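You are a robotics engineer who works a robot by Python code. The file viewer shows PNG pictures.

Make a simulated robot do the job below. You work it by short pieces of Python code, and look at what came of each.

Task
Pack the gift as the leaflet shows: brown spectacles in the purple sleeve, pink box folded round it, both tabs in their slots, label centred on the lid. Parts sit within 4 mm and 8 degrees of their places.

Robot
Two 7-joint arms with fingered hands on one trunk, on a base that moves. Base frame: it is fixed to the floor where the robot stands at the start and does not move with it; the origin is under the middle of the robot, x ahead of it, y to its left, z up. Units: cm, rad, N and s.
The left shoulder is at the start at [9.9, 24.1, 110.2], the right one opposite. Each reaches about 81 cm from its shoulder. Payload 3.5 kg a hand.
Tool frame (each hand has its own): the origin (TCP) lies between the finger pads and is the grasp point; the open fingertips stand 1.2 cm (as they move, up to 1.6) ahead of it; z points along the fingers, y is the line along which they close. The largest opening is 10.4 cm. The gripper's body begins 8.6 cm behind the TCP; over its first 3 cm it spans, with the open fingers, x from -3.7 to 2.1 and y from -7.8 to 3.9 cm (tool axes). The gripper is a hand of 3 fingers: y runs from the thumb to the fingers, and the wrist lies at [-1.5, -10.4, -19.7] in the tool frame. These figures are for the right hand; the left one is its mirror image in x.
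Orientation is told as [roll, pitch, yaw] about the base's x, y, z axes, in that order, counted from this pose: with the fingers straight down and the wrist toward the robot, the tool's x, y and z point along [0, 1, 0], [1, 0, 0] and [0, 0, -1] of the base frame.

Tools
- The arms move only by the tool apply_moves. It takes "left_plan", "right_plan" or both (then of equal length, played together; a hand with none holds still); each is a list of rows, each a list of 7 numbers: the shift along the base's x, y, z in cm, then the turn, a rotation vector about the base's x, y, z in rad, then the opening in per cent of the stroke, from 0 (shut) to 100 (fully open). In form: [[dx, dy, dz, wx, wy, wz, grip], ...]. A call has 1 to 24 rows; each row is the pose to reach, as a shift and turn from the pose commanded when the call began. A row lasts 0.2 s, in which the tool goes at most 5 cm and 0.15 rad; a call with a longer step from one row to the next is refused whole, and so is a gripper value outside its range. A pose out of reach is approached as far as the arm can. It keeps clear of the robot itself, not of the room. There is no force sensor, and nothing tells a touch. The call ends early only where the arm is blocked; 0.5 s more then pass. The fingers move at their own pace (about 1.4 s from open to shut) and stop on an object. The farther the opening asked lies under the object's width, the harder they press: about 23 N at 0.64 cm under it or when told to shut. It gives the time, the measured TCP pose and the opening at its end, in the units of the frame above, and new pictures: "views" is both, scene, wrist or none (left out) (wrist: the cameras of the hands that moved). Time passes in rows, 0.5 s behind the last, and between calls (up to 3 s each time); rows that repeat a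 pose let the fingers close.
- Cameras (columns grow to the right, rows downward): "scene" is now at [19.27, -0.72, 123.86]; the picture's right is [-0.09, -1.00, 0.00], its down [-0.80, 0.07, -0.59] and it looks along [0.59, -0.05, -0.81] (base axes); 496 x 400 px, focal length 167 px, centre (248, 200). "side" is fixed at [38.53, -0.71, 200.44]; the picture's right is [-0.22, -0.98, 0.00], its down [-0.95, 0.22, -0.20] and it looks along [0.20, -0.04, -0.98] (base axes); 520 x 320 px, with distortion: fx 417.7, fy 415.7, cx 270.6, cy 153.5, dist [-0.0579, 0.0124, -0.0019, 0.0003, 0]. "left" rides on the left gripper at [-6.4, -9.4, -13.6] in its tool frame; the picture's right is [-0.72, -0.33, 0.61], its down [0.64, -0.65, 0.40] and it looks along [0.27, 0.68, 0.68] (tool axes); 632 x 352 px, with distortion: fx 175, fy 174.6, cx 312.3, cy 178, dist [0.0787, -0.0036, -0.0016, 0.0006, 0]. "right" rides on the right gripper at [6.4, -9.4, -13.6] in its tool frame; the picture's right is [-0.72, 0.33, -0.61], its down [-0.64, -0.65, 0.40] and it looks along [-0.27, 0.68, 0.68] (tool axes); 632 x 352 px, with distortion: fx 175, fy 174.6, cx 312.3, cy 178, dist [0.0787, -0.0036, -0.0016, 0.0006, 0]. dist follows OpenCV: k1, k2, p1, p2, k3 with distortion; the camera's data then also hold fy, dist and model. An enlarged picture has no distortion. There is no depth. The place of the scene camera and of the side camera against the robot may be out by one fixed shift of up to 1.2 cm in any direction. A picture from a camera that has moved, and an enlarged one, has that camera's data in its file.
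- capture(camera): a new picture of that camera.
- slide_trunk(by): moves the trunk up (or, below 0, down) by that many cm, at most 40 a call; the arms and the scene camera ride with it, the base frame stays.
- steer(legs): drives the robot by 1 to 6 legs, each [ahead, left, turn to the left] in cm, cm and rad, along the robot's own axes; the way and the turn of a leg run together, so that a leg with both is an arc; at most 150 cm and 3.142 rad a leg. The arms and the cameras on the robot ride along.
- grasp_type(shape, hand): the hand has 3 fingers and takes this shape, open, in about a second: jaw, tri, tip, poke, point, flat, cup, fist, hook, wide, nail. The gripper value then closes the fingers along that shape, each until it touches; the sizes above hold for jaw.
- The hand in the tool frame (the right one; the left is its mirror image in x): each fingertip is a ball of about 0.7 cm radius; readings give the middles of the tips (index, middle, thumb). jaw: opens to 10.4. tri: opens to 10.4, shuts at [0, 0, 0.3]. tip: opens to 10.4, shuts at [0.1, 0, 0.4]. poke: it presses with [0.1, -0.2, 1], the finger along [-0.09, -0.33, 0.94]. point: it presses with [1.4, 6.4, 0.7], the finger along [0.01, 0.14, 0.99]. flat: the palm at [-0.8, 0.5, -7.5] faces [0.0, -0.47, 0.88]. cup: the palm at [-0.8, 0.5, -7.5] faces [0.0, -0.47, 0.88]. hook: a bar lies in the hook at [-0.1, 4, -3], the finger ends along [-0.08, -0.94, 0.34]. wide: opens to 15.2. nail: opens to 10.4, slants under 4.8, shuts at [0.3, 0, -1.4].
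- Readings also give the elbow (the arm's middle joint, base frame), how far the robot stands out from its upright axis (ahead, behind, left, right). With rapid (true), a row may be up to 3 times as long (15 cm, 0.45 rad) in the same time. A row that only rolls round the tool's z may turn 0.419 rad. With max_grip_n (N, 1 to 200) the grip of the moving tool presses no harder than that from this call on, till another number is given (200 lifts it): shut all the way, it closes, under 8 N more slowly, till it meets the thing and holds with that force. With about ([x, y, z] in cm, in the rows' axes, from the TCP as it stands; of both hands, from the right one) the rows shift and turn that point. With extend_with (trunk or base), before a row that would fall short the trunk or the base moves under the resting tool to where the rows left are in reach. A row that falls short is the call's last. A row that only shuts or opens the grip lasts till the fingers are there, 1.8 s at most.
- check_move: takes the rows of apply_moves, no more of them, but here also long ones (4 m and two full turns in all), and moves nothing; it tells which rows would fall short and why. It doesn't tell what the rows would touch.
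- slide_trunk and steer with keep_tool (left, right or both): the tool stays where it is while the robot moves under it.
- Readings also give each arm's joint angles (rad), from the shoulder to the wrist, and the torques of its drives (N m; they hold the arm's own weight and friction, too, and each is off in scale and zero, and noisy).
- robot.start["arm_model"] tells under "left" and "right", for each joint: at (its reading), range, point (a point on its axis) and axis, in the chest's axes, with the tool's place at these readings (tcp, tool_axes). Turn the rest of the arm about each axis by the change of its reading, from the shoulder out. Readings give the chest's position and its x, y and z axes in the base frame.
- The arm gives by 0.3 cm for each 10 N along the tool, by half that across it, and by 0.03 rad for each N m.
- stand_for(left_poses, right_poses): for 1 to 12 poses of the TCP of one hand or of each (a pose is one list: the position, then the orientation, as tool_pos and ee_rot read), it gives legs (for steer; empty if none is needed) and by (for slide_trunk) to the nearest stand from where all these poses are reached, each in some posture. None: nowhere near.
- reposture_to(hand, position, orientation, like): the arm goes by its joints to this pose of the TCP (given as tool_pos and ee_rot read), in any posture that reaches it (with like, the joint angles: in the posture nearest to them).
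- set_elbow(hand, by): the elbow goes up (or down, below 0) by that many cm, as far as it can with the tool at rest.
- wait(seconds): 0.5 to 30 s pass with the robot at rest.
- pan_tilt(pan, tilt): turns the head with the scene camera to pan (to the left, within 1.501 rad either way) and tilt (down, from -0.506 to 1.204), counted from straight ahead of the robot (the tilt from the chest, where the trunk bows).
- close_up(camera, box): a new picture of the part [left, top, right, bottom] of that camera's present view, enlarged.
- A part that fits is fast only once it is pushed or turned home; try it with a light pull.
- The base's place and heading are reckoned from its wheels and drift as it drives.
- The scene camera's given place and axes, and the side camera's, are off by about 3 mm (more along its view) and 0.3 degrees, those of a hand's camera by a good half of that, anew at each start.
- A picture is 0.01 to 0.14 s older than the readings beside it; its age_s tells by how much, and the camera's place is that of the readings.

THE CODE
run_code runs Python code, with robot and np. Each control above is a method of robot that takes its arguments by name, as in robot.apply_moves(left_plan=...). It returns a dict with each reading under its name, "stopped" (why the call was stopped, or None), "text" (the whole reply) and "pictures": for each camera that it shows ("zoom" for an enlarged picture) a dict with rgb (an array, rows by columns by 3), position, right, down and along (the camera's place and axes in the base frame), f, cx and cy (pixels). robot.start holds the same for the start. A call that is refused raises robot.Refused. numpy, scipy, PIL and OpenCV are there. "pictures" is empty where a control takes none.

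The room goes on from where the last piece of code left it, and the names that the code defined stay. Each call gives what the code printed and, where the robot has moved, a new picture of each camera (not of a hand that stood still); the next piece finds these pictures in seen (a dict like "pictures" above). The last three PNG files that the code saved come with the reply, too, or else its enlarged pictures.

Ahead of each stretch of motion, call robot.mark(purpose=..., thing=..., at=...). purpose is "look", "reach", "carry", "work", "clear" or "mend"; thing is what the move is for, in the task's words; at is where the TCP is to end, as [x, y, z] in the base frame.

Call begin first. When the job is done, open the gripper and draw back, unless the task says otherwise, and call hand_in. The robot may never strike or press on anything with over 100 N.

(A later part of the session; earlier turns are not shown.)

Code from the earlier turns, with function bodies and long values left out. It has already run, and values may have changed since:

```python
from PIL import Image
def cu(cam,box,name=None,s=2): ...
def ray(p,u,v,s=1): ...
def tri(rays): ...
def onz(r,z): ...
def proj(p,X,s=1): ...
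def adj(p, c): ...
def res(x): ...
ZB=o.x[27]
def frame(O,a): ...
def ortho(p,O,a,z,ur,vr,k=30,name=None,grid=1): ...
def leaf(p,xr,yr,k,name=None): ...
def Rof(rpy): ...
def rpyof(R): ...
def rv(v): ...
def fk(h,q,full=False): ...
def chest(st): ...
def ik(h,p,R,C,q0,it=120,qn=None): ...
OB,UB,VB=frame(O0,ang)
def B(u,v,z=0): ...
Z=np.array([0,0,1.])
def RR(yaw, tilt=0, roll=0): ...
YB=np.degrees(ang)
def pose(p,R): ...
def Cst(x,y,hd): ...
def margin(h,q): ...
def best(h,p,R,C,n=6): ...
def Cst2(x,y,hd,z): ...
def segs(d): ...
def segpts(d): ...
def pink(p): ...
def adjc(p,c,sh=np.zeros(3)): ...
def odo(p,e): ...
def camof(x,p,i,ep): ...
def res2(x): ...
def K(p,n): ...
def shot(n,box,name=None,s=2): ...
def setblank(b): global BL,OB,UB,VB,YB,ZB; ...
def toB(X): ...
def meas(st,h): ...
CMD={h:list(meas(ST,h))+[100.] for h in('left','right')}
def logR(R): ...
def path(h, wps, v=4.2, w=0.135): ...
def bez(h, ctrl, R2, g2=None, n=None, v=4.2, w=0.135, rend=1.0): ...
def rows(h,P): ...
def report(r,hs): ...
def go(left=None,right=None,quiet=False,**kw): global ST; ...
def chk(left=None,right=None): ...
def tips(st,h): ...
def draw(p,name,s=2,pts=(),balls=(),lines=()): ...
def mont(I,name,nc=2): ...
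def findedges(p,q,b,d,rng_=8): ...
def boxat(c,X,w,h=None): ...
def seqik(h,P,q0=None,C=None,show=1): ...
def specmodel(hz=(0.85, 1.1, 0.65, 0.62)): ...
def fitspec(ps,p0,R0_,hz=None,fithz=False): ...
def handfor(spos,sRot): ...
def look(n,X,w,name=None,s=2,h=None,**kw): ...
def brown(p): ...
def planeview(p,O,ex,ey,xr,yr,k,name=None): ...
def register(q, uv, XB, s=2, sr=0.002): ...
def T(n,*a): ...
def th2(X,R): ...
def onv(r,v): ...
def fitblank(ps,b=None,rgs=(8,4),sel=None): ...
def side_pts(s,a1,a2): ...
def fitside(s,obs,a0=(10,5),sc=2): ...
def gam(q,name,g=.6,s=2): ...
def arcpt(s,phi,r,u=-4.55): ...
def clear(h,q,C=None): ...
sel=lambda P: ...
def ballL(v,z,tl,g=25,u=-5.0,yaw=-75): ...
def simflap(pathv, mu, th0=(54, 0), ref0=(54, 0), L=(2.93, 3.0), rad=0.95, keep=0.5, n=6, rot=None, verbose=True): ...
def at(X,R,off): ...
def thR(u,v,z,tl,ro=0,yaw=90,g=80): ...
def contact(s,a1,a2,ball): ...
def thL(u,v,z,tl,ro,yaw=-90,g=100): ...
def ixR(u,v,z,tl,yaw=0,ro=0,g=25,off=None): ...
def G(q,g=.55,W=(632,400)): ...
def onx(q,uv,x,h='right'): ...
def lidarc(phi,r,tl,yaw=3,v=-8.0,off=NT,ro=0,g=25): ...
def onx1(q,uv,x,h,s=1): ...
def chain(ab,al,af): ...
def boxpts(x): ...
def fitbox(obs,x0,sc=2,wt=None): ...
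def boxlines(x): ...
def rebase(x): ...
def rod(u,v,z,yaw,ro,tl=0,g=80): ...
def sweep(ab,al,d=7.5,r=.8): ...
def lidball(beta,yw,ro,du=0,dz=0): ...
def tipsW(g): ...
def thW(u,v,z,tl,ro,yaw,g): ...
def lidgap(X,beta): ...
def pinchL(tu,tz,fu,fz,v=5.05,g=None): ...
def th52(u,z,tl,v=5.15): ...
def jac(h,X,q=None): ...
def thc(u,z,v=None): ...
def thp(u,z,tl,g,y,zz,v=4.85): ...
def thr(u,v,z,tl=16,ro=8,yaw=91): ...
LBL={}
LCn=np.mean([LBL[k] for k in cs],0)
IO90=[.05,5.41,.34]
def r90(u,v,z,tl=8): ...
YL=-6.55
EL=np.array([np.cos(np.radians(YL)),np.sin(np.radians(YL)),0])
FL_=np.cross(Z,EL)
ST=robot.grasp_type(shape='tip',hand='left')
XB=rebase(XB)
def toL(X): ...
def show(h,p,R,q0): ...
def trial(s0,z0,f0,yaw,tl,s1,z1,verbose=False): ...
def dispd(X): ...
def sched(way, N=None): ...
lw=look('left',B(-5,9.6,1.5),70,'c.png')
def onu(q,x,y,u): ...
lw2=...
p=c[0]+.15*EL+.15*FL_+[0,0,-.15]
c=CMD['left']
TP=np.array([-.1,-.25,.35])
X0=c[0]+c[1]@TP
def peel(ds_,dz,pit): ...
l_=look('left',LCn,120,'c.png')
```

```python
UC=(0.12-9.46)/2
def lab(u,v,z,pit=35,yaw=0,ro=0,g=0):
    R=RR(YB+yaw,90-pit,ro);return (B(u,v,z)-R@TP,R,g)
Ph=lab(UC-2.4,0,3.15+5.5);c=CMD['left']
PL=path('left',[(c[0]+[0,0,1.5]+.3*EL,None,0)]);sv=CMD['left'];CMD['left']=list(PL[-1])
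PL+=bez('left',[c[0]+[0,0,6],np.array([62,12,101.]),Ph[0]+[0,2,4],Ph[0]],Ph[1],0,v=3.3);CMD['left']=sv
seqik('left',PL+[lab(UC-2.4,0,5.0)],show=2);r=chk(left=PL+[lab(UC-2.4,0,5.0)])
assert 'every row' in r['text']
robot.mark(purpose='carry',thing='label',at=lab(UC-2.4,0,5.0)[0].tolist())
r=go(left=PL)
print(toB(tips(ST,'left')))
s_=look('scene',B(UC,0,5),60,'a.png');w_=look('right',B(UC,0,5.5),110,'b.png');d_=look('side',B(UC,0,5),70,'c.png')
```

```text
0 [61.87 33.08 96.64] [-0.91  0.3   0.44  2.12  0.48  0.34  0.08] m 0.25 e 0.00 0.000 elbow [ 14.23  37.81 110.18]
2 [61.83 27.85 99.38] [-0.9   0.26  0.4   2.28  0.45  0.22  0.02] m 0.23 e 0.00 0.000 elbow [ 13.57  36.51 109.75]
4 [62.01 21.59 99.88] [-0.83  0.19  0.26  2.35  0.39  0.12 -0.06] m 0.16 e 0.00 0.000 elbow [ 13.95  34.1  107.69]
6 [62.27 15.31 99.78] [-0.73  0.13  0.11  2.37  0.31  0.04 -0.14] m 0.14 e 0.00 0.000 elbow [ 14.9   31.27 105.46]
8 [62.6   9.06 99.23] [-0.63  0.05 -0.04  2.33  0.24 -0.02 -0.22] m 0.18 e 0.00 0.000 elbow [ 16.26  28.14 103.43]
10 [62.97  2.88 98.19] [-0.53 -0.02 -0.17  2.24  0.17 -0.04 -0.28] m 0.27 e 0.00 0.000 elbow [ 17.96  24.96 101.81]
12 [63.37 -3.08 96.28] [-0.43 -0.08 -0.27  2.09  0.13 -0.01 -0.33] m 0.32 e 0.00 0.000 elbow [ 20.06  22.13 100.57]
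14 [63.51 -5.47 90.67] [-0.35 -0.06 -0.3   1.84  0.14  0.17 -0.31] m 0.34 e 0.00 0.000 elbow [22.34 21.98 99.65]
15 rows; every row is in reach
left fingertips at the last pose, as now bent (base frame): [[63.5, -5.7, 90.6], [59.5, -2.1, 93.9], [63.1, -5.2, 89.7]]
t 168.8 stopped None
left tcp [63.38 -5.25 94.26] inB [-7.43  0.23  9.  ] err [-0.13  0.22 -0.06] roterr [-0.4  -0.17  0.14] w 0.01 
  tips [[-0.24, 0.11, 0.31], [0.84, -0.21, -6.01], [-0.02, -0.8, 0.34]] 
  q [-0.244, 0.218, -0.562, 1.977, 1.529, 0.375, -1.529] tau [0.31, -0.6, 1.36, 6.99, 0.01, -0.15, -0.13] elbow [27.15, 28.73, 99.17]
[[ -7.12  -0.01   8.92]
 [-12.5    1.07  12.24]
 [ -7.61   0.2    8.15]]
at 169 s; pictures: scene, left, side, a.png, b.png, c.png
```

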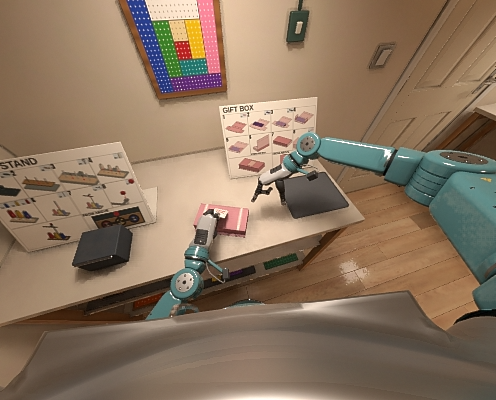

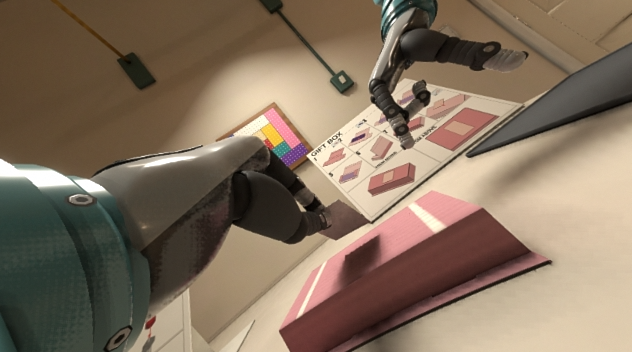

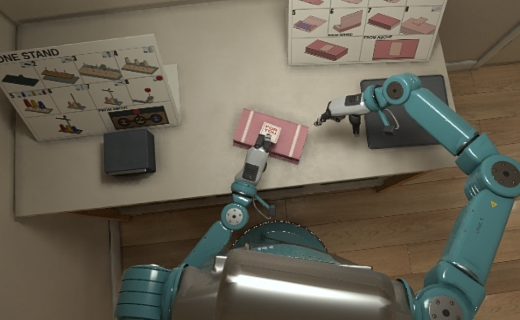

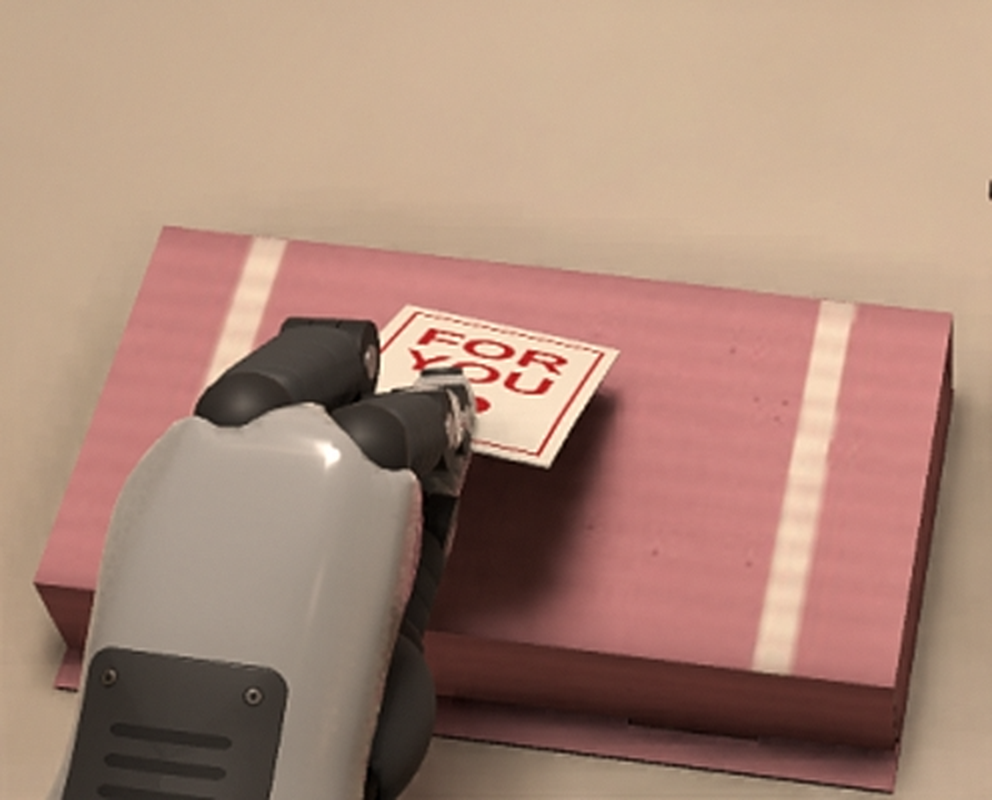

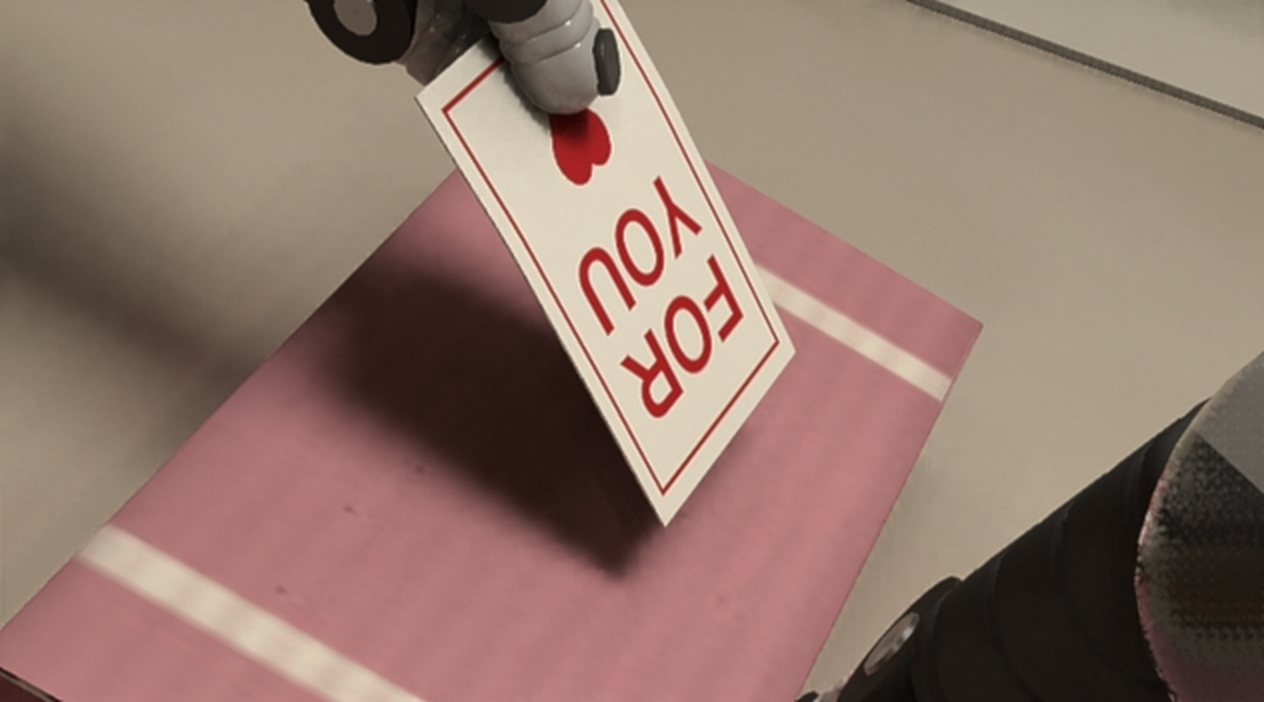

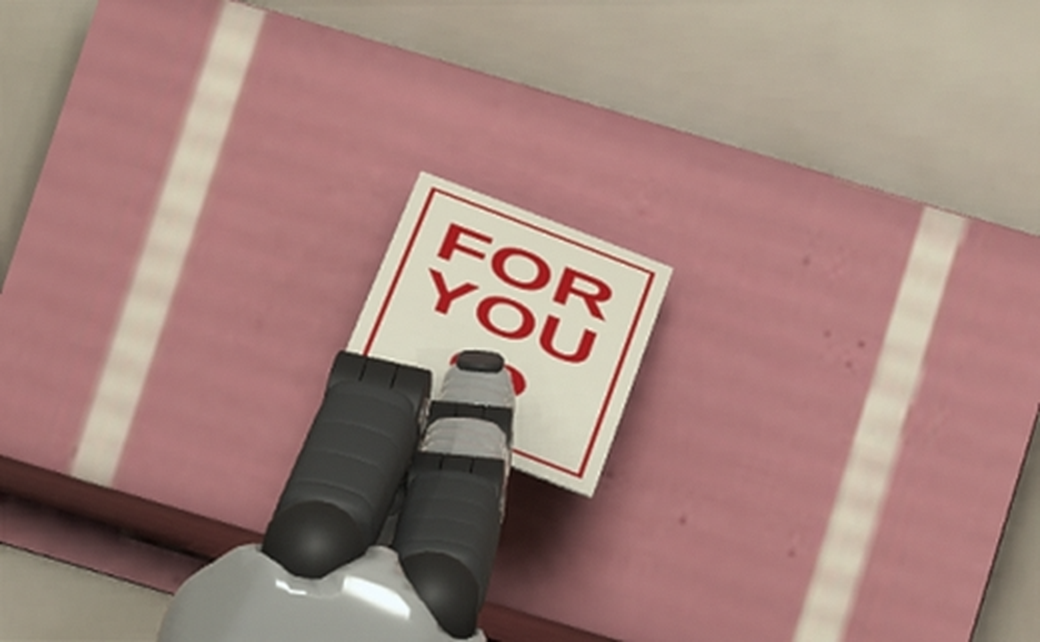

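```python
FLp=T('FL',(s_,408,305),(w_,796,348),(d_,422,171));FRp=T('FR',(s_,620,350),(w_,666,526),(d_,673,269));NRp=T('NR',(s_,549,468),(w_,415,97),(d_,592,497))
T('Lh1',(s_,164,226),(w_,984,324))
for k,uv in dict(Lh1=(164,226),Rh1=(952,313),Rh2=(897,688),Lh2=(34,582)).items(): print(k,toB(onz(ray(s_,*uv,2),ZB+3.13)))
a=toB(FRp)-toB(NRp);b=toB(FLp)-toB(FRp);print(a,np.linalg.norm(a),np.degrees(np.arctan2(-a[2],a[0])),np.degrees(np.arctan2(a[1],a[0])),b,np.linalg.norm(b))
l_=look('left',B(UC,0,5),200,'a.png',pts=[FLp,FRp,NRp],lines=boxlines(XB));print(toB(l_['position']))
draw(w_,'b.png',pts=[FLp,FRp,NRp],lines=boxlines(XB),balls=tips(ST,'left')[[0,2]])
```

```text
FL [-2.55  2.54  5.26] [0.05 0.05 0.  ]
FR [-2.81 -2.39  4.72] [0.01 0.04 0.03]
NR [-8.38 -2.47  8.98] [0.03 0.03 0.01]
Lh1 [0.2  9.58 3.21] [0.06 0.06]
Lh1 [0.19 9.58 3.13]
Rh1 [ 0.2  -9.6   3.13]
Rh2 [-9.52 -9.68  3.13]
Lh2 [-9.51  9.57  3.13]
[ 5.57  0.07 -4.26] 7.015247911873511 37.43559086342541 0.7395944359818812 [0.26 4.93 0.54] 4.966826316840892
[-24.07  -6.4    9.11]
at 169 s; pictures: a.png, b.png
```

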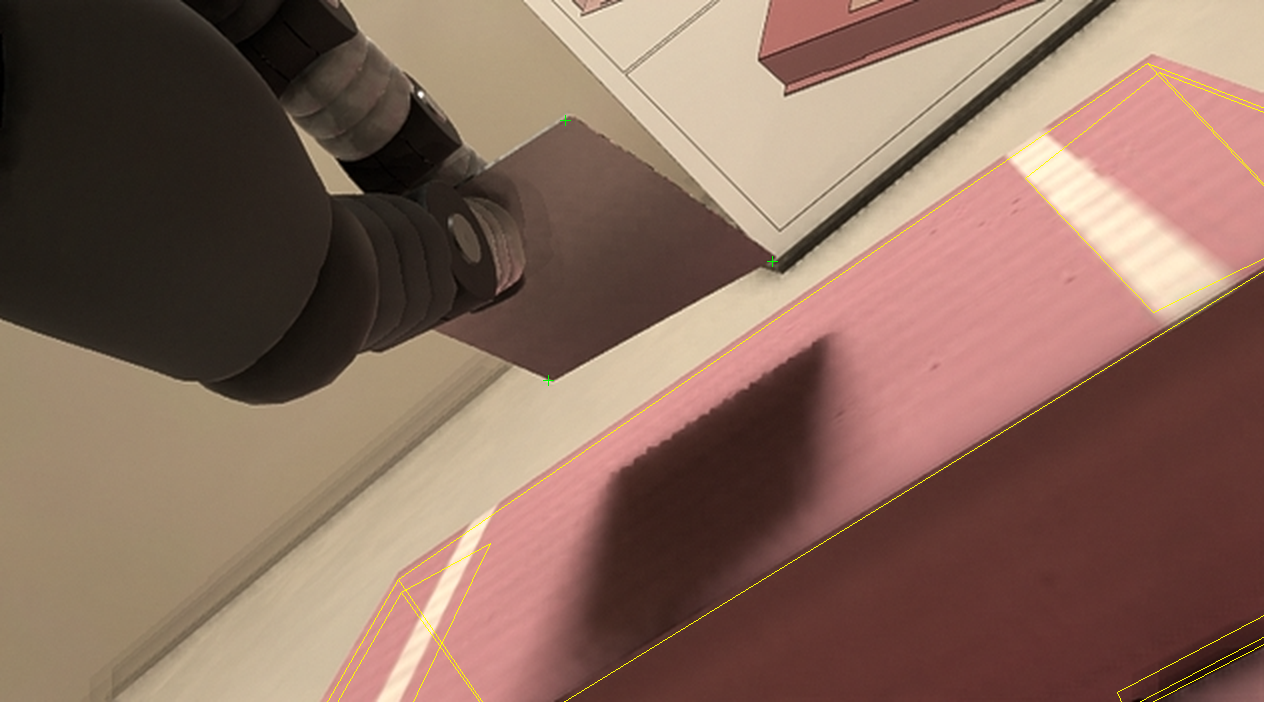

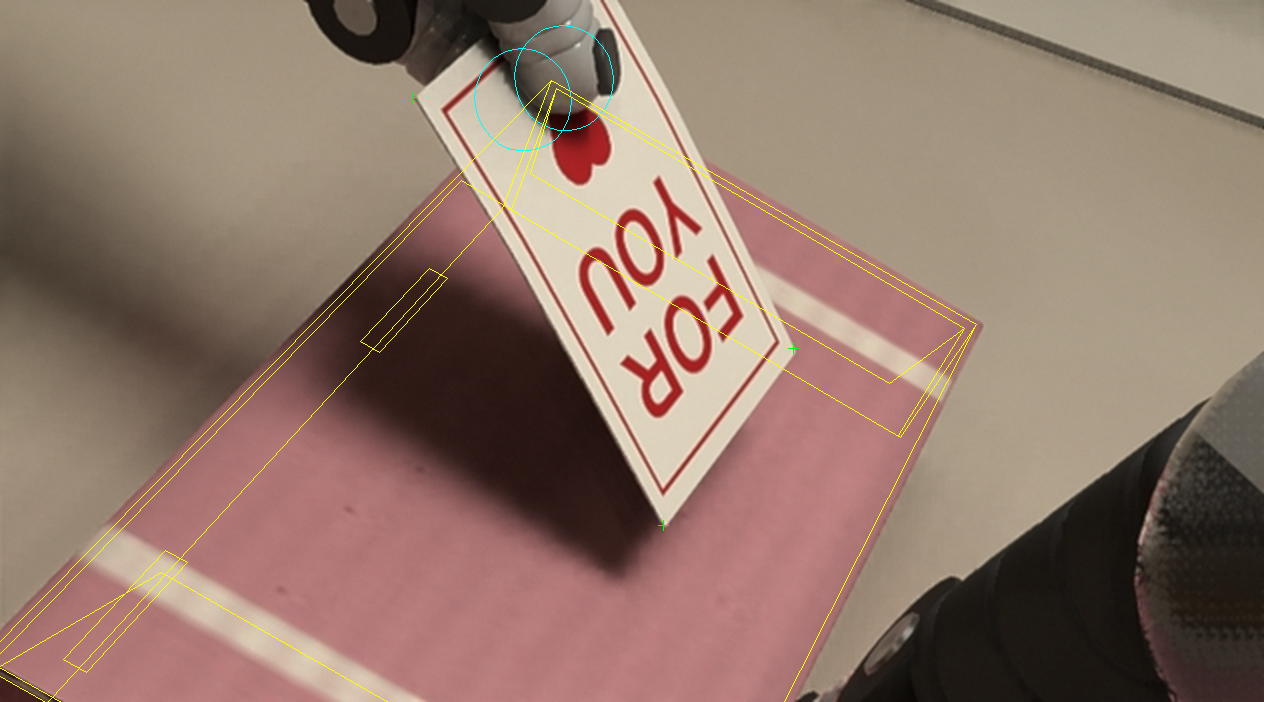

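```python
UC=-4.66;VC=-.03;ZL=3.18
def labframe(FLp,FRp,NRp):
    a=FRp-NRp;a/=np.linalg.norm(a);b=FLp-FRp;b-=a*(a@b);b/=np.linalg.norm(b);return (FLp+FRp)/2,np.array([a,b,np.cross(a,b)]).T
def target(phi): 
    a=UB*np.cos(np.radians(phi))-Z*np.sin(np.radians(phi));return np.array([a,VB,np.cross(a,VB)]).T
E0,M0=labframe(FLp,FRp,NRp);dR=target(29)@M0.T;print(np.degrees(logR(dR)))
c=CMD['left'];Et=B(UC+3.5,VC,ZL+.5);p=Et+dR@(c[0]-E0);Rn=dR@c[1];print(toB(p+Rn@TP))
PL=path('left',[(p,Rn,0,4)])
PR=path('right',[ixR(-1.2,-4.5,7.0,-5,91,16,90,IO90)+(4,)])
r=chk(left=PL,right=PR);assert 'every row' in r['text']
robot.mark(purpose='carry',thing='label',at=p.tolist())
r=go(left=PL,right=PR)
print(toB(tips(ST,'left')),toB(tips(ST,'right')))
s_=look('scene',B(UC,0,3.5),60,'a.png');w_=look('right',B(UC,0,4),130,'b.png');l_=look('left',B(UC,0,4),200,'c.png');d_=look('side',B(UC,0,4),70)
```

```text
[-9.4  -4.37  3.23]
[-6.04 -0.02  6.66]
4 rows; every row is in reach
left fingertips at the last pose, as now bent (base frame): [[64.4, -6.1, 92.2], [59.9, -2.3, 94.6], [64.1, -5.8, 91.4]]
right fingertips at the last pose, as now bent (base frame): [[66.5, -12.8, 92.2], [66.1, -18.4, 97.3], [61.6, -22.2, 93.2]]
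t 170.1 stopped None
left tcp [64.05 -5.81 92.32] inB [-6.57  0.07  7.06] err [-0.31  0.12  0.04] roterr [-0.25 -0.31  0.17] w 0.01 
  tips [[-0.24, 0.11, 0.31], [0.84, -0.21, -6.01], [-0.02, -0.8, 0.34]] 
  q [-0.103, 0.284, -0.744, 1.726, 1.15, 0.702, -0.956] tau [2.27, -0.51, 1.35, 6.18, -0.38, 0.34, -0.08] elbow [31.3, 29.05, 99.08]
right tcp [ 64.16 -17.45  92.91] inB [-0.7  -9.98  7.65] err [ 0.05 -0.17 -0.11] roterr [ 0.06  0.01 -0.42] w 9.52 
  tips [[-0.06, 5.24, 0.34], [-0.89, -0.46, -4.66], [-0.02, -5.58, 0.28]] 
  q [1.353, 0.408, -1.644, 1.258, 1.943, -0.974, -0.635] tau [13.53, -0.61, 4.96, 1.01, 0.38, 0.37, 0.03] elbow [42.26, -41.13, 119.93]
[[ -6.24  -0.15   7.05]
 [-12.11   0.9    9.43]
 [ -6.62  -0.05   6.2 ]] [[ -0.92  -4.79   6.87]
 [  1.45 -10.01  11.9 ]
 [ -0.57 -15.56   7.84]]
at 170 s; pictures: scene, right, left, side, a.png, b.png, c.png
```

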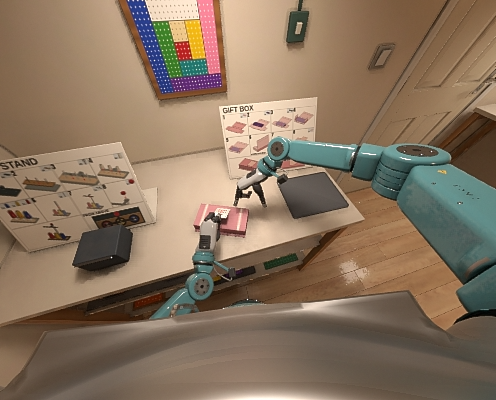

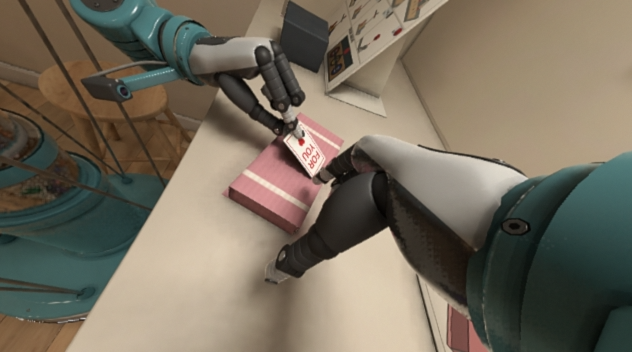

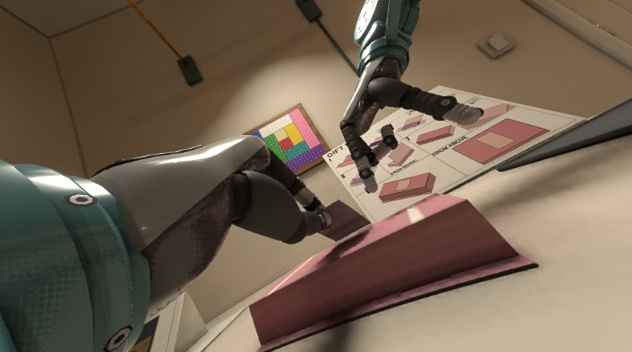

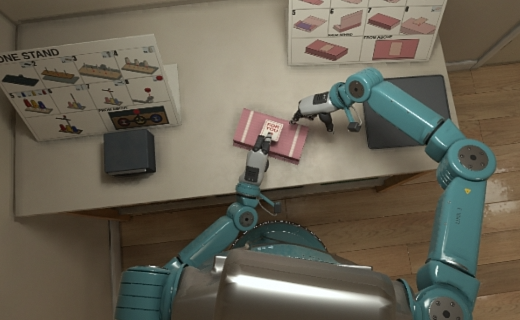

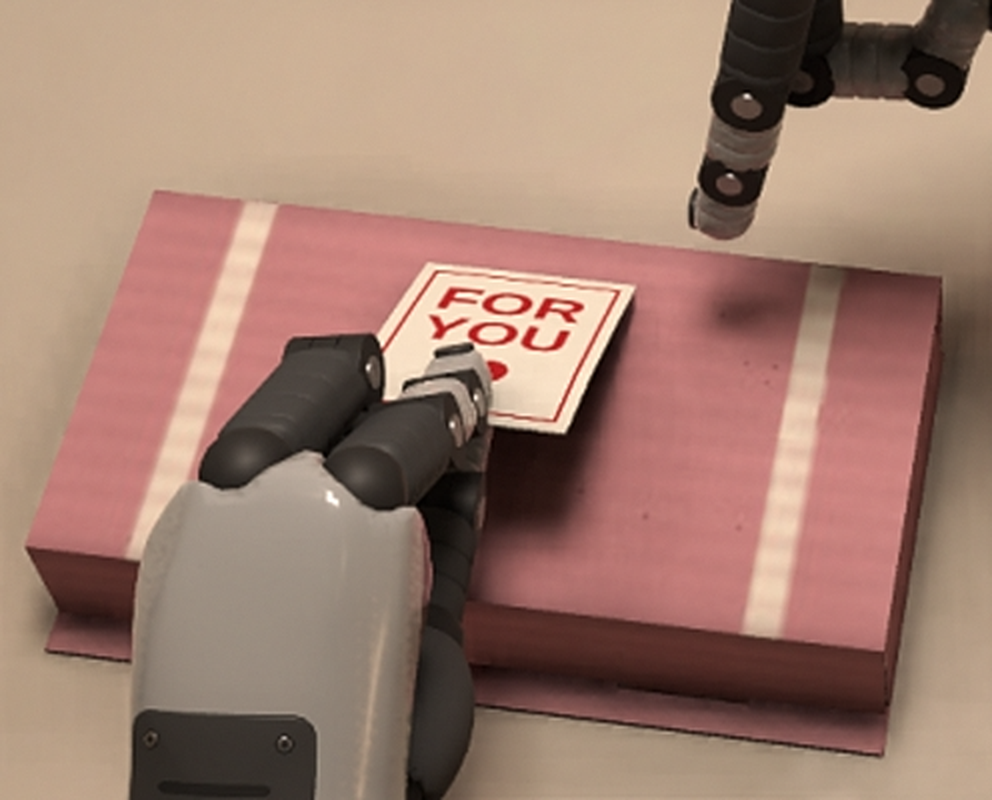

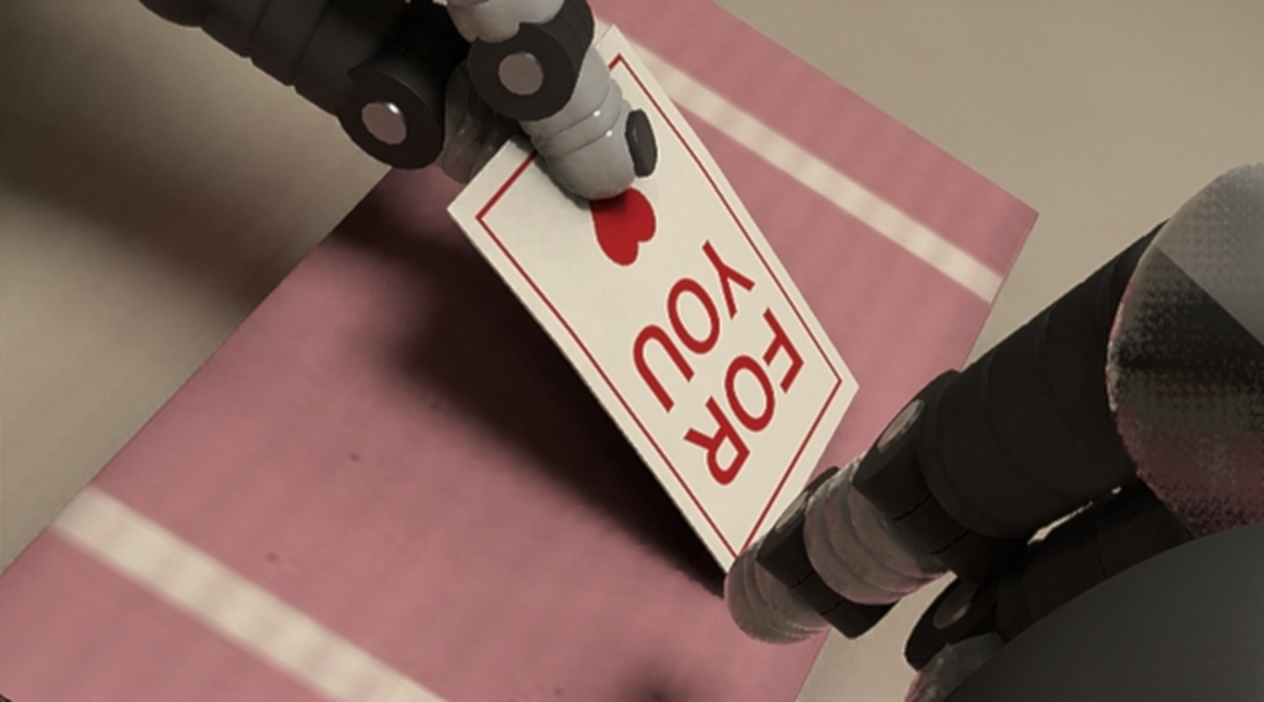

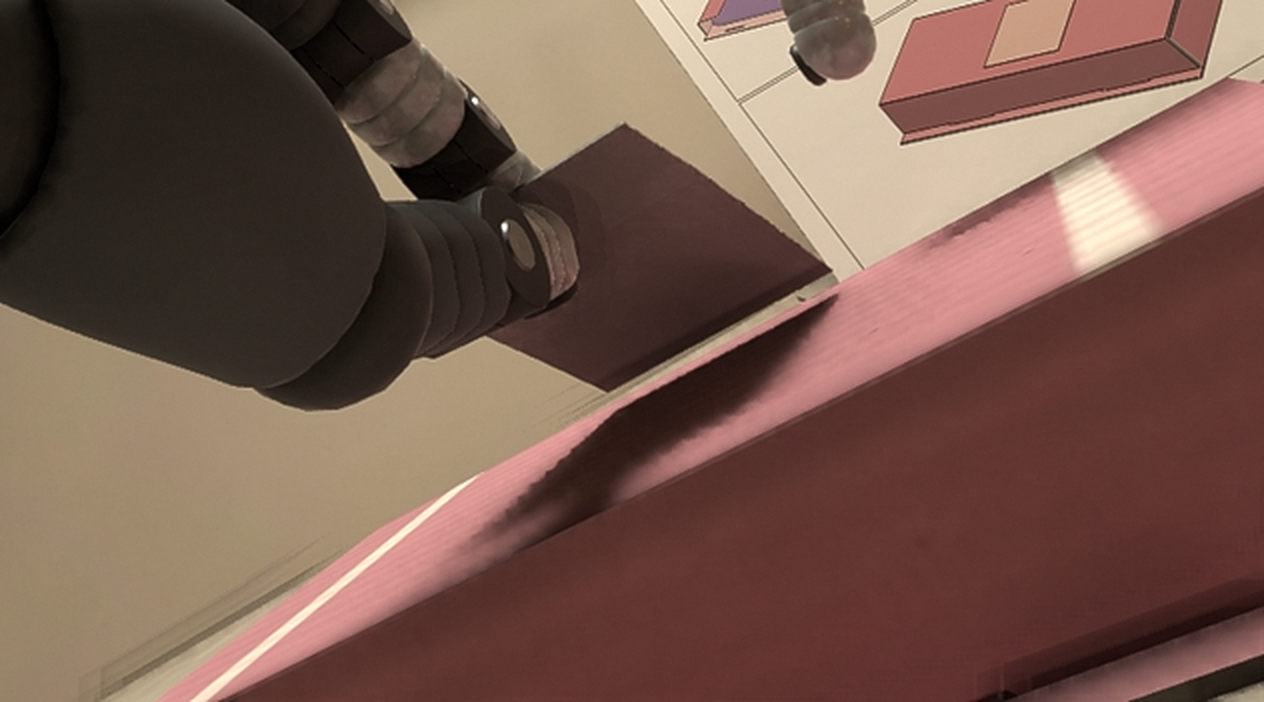

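```python
FLp=T('FL',(s_,428,262),(w_,860,386),(l_,610,392));FRp=T('FR',(s_,636,285),(l_,832,271));NRp=T('NR',(s_,566,434),(w_,447,207),(l_,623,122))
T('Lh1',(s_,155,190),(w_,1039,212))
for k,uv in dict(Lh1=(155,190),Rh1=(942,277),Rh2=(885,651),Lh2=(25,546)).items(): print(k,toB(onz(ray(s_,*uv,2),ZB+ZL)))
draw(d_,'a.png',pts=[FLp,FRp,NRp])
```

```text
FL [-1.22  2.41  3.54] [0.01 0.06 0.06]
FR [-1.2  -2.58  3.51] [0. 0.]
NR [-7.33 -2.58  7.07] [0.02 0.06 0.04]
Lh1 [0.16 9.55 3.24] [0.03 0.03]
Lh1 [0.17 9.55 3.18]
Rh1 [ 0.18 -9.62  3.18]
Rh2 [-9.53 -9.66  3.18]
Lh2 [-9.53  9.55  3.18]
at 170 s; pictures: a.png
```

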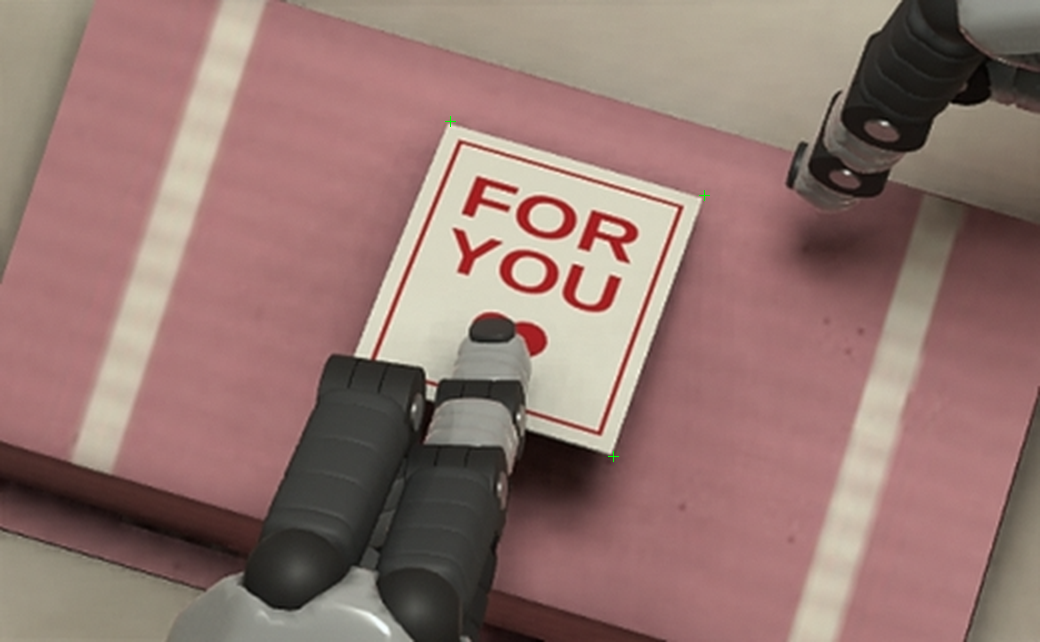

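```python
c=CMD['left'];PL=[(c[0]+du*UB+.04*VB+dz*Z,c[1],0) for du,dz in((.03,-.33),(-.2,-.83),(-.4,-1.33),(-.5,-1.8))]
PR=path('right',[ixR(-2.45,.25,5.3,-5,91,16,90,IO90)+(4,)])
robot.mark(purpose='carry',thing='label',at=PL[-1][0].tolist())
r=go(left=PL,right=PR)
print(toB(tips(ST,'left')),toB(tips(ST,'right')))
s_=look('scene',B(UC,0,3.5),60,'a.png');w_=look('right',B(UC,0,4),150,'b.png');l_=look('left',B(UC,0,4),200);d_=look('side',B(UC,0,4),70,'c.png',lines=[[B(UC+a,VC+b,ZL) for a,b in((3.5,2.5),(3.5,-2.5),(-3.5,-2.5),(-3.5,2.5),(3.5,2.5))]])
```

```text
t 171.4 stopped None
left tcp [63.86 -5.53 90.63] inB [-6.88  0.22  5.37] err [-0.08  0.12  0.15] roterr [-0.16 -0.16 -0.02] w 0.01 
  tips [[-0.15, 0.27, 0.43], [0.84, -0.21, -6.01], [0.02, -0.8, 0.33]] 
  q [-0.089, 0.291, -0.771, 1.656, 1.107, 0.75, -0.883] tau [1.59, -0.23, 1.9, 6.12, -0.24, 0.27, -0.13] elbow [31.9, 29.29, 99.11]
right tcp [ 65.24 -12.64  91.33] inB [-2.15 -5.27  6.07] err [-0.14 -0.11  0.01] roterr [ 0.06  0.01 -0.42] w 9.52 
  tips [[-0.06, 5.24, 0.34], [-0.89, -0.46, -4.66], [-0.02, -5.58, 0.28]] 
  q [1.318, 0.265, -1.641, 1.15, 1.904, -0.944, -0.599] tau [13.9, -0.77, 4.89, 0.71, 0.39, 0.35, 0.02] elbow [43.81, -37.23, 118.88]
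[[ -6.37   0.1    5.44]
 [-12.4    1.06   7.75]
 [ -6.94   0.14   4.51]] [[ -2.37  -0.08   5.29]
 [ -0.    -5.3   10.32]
 [ -2.02 -10.85   6.26]]
at 171 s; pictures: scene, right, left, side, a.png, b.png, c.png
```

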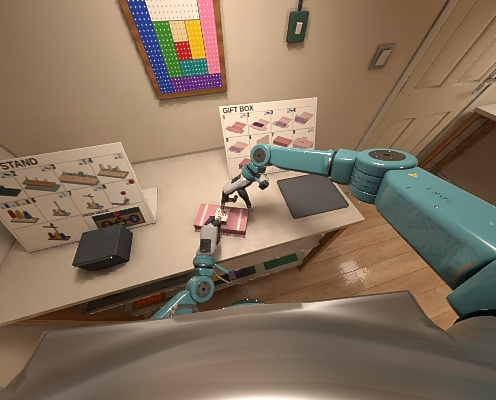

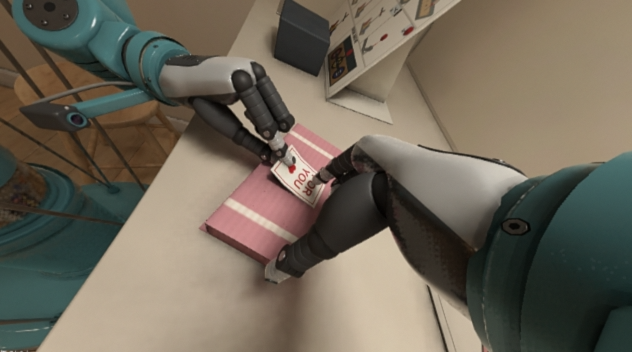

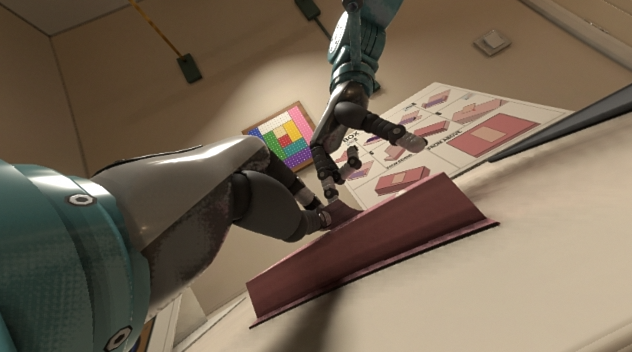

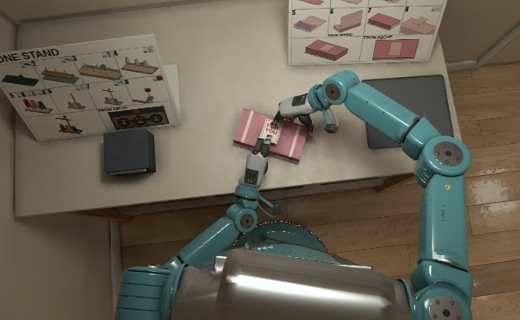

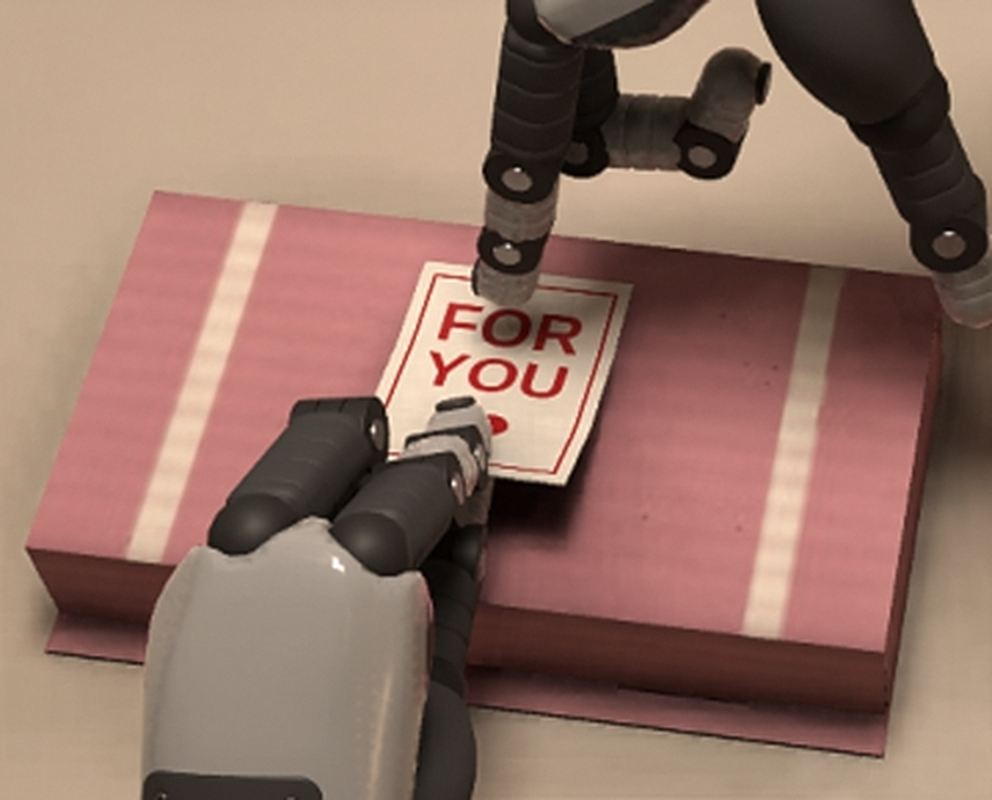

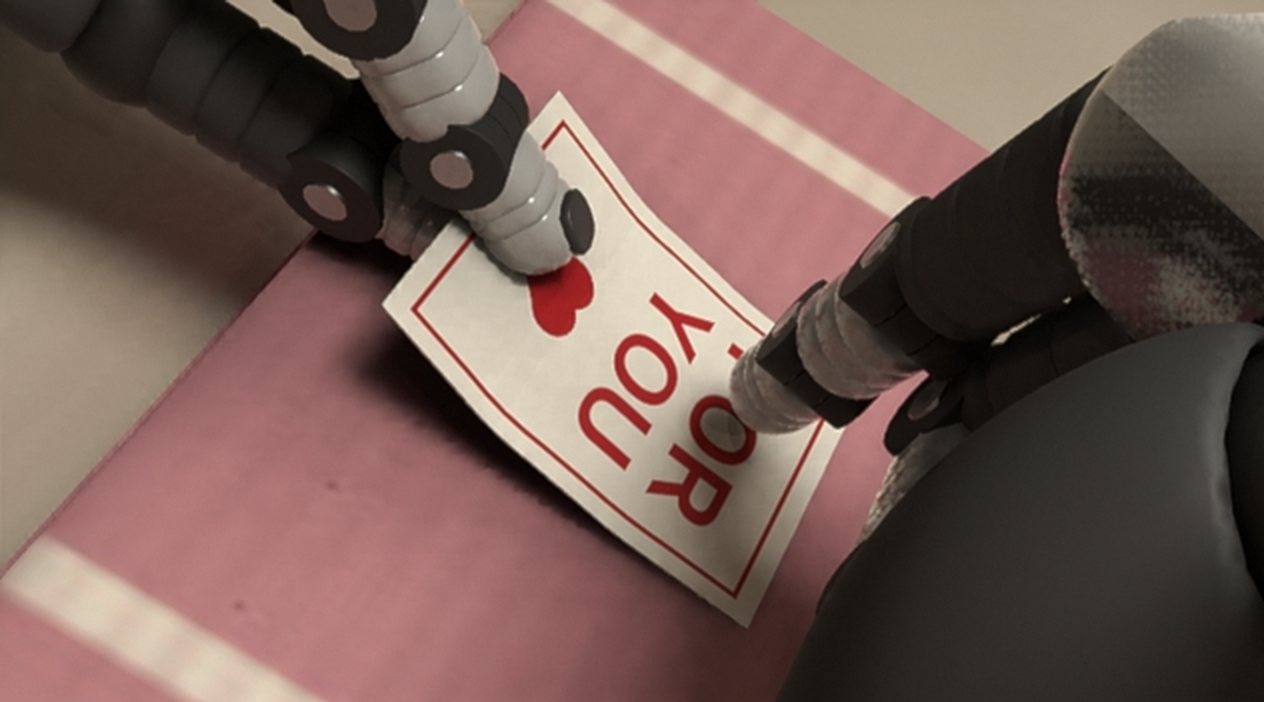

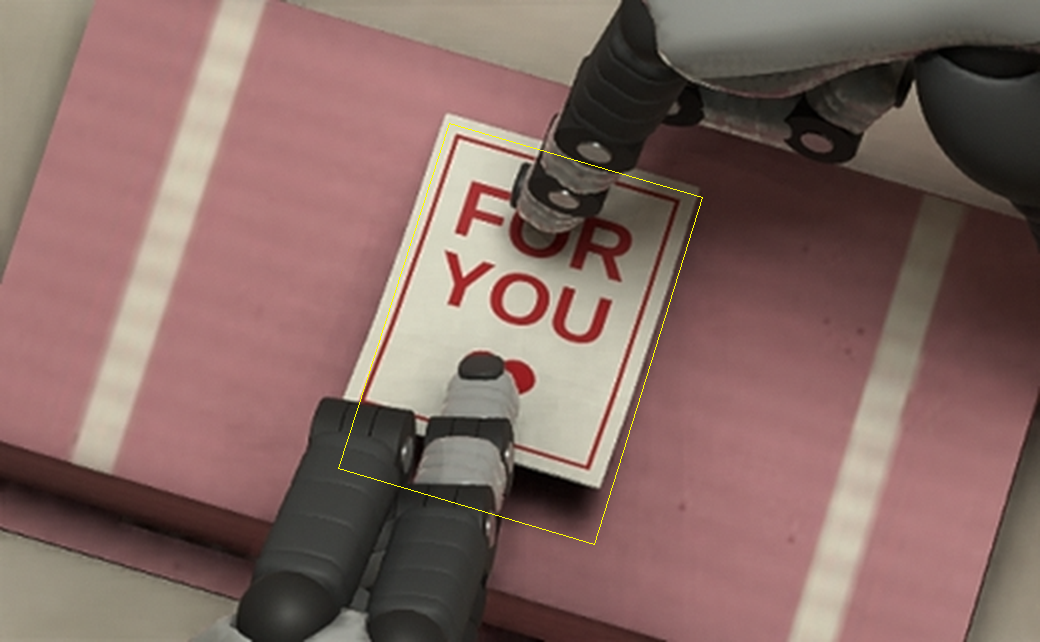

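```python
for k,uv in dict(FL=(424,262),FR=(633,284),Lh1=(155,190),Rh2=(885,651),Lh2=(25,546)).items(): print(k,toB(onz(ray(s_,*uv,2),ZB+ZL+.02)))
T('FR',(s_,633,284),(w_,748,628));T('NR',(s_,564,486),(w_,383,307),(d_,600,489));print(toB(onz(ray(d_,446,115,2),ZB+ZL)),toB(onz(ray(w_,748,628,2),ZB+ZL)))
```

```text
FL [-1.    2.62  3.2 ]
FR [-0.96 -2.41  3.2 ]
Lh1 [0.18 9.56 3.2 ]
Rh2 [-9.52 -9.64  3.2 ]
Lh2 [-9.52  9.55  3.2 ]
FR [-1.   -2.46  3.18] [0.06 0.06]
NR [-7.6  -2.45  5.27] [0.05 0.08 0.03]
[-1.03  2.57  3.18] [-1.04 -2.52  3.18]
at 171 s; pictures: none, as the robot has not moved
```

```python
c=CMD['left'];p=c[0]-.12*UB-.1*VB
def rp_(u,v,z): return ixR(u-.08,v+.3,z,-5,91,16,90,IO90)
robot.mark(purpose='work',thing='press the label onto the lid',at=rp_(-2.3,0,3.45)[0].tolist())
r=go(left=[(p,c[1],0)]*2,right=path('right',[rp_(-2.3,0,4.6)+(2,),rp_(-2.3,0,3.45)+(3,)]))
print(toB(tips(ST,'right')))
robot.mark(purpose='clear',thing='label',at=(p-5*UB+[0,0,.9]).tolist())
r=go(left=[(p+[0,0,.35],c[1],14),(p+[0,0,.4]-.4*UB,c[1],16),(p+[0,0,.4]-1.4*UB,c[1],16),(p+[0,0,.5]-3*UB,c[1],16),(p+[0,0,.9]-5*UB,c[1],16)])
s_=look('scene',B(UC,0,3.5),60,'a.png');w_=look('right',B(UC,0,4),150,'b.png');l_=look('left',B(UC,0,3.5),150,'c.png');gam(l_,'c.png',.55)
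```

```text
t 172.9 stopped None
left tcp [63.58 -5.48 90.48] inB [-7.15  0.12  5.22] err [-0.21  0.2  -0.  ] roterr [-0.16 -0.16 -0.02] w 0.01 
  tips [[-0.15, 0.27, 0.43], [0.84, -0.21, -6.01], [0.02, -0.8, 0.33]] 
  q [-0.091, 0.29, -0.771, 1.656, 1.105, 0.752, -0.887] tau [1.07, -0.88, 1.39, 6.85, -0.35, 0.33, -0.08] elbow [31.92, 28.9, 98.97]
right tcp [ 65.8  -12.5   89.73] inB [-1.74 -4.87  4.47] err [0.33 0.02 0.26] roterr [ 0.55 -0.17 -0.31] w 9.52 
  tips [[0.03, 5.09, 0.49], [-0.89, -0.46, -4.66], [-0.02, -5.58, 0.28]] 
  q [1.279, 0.239, -1.627, 1.087, 1.904, -0.937, -0.653] tau [11.37, -0.88, 3.28, 0.72, 0.0, 0.23, -0.02] elbow [44.53, -36.75, 117.77]
[[ -2.08   0.16   3.63]
 [  0.42  -4.94   8.72]
 [ -1.59 -10.45   4.61]]
t 174.4 stopped None
left tcp [59.24 -3.2  91.46] inB [-12.05  -0.05   6.2 ] err [-0.21 -0.    0.08] roterr [-0.08 -0.18  0.02] w 2.62 
  tips [[0.03, 1.65, 0.38], [0.97, -0.38, -4.86], [-0.06, -2.5, 0.15]] 
  q [-0.23, 0.356, -0.777, 1.796, 1.072, 0.789, -0.915] tau [0.26, -0.26, 0.94, 5.94, -0.43, 0.44, -0.06] elbow [28.5, 31.96, 100.28]
at 175 s; pictures: scene, right, left, side, a.png, b.png, c.png
```

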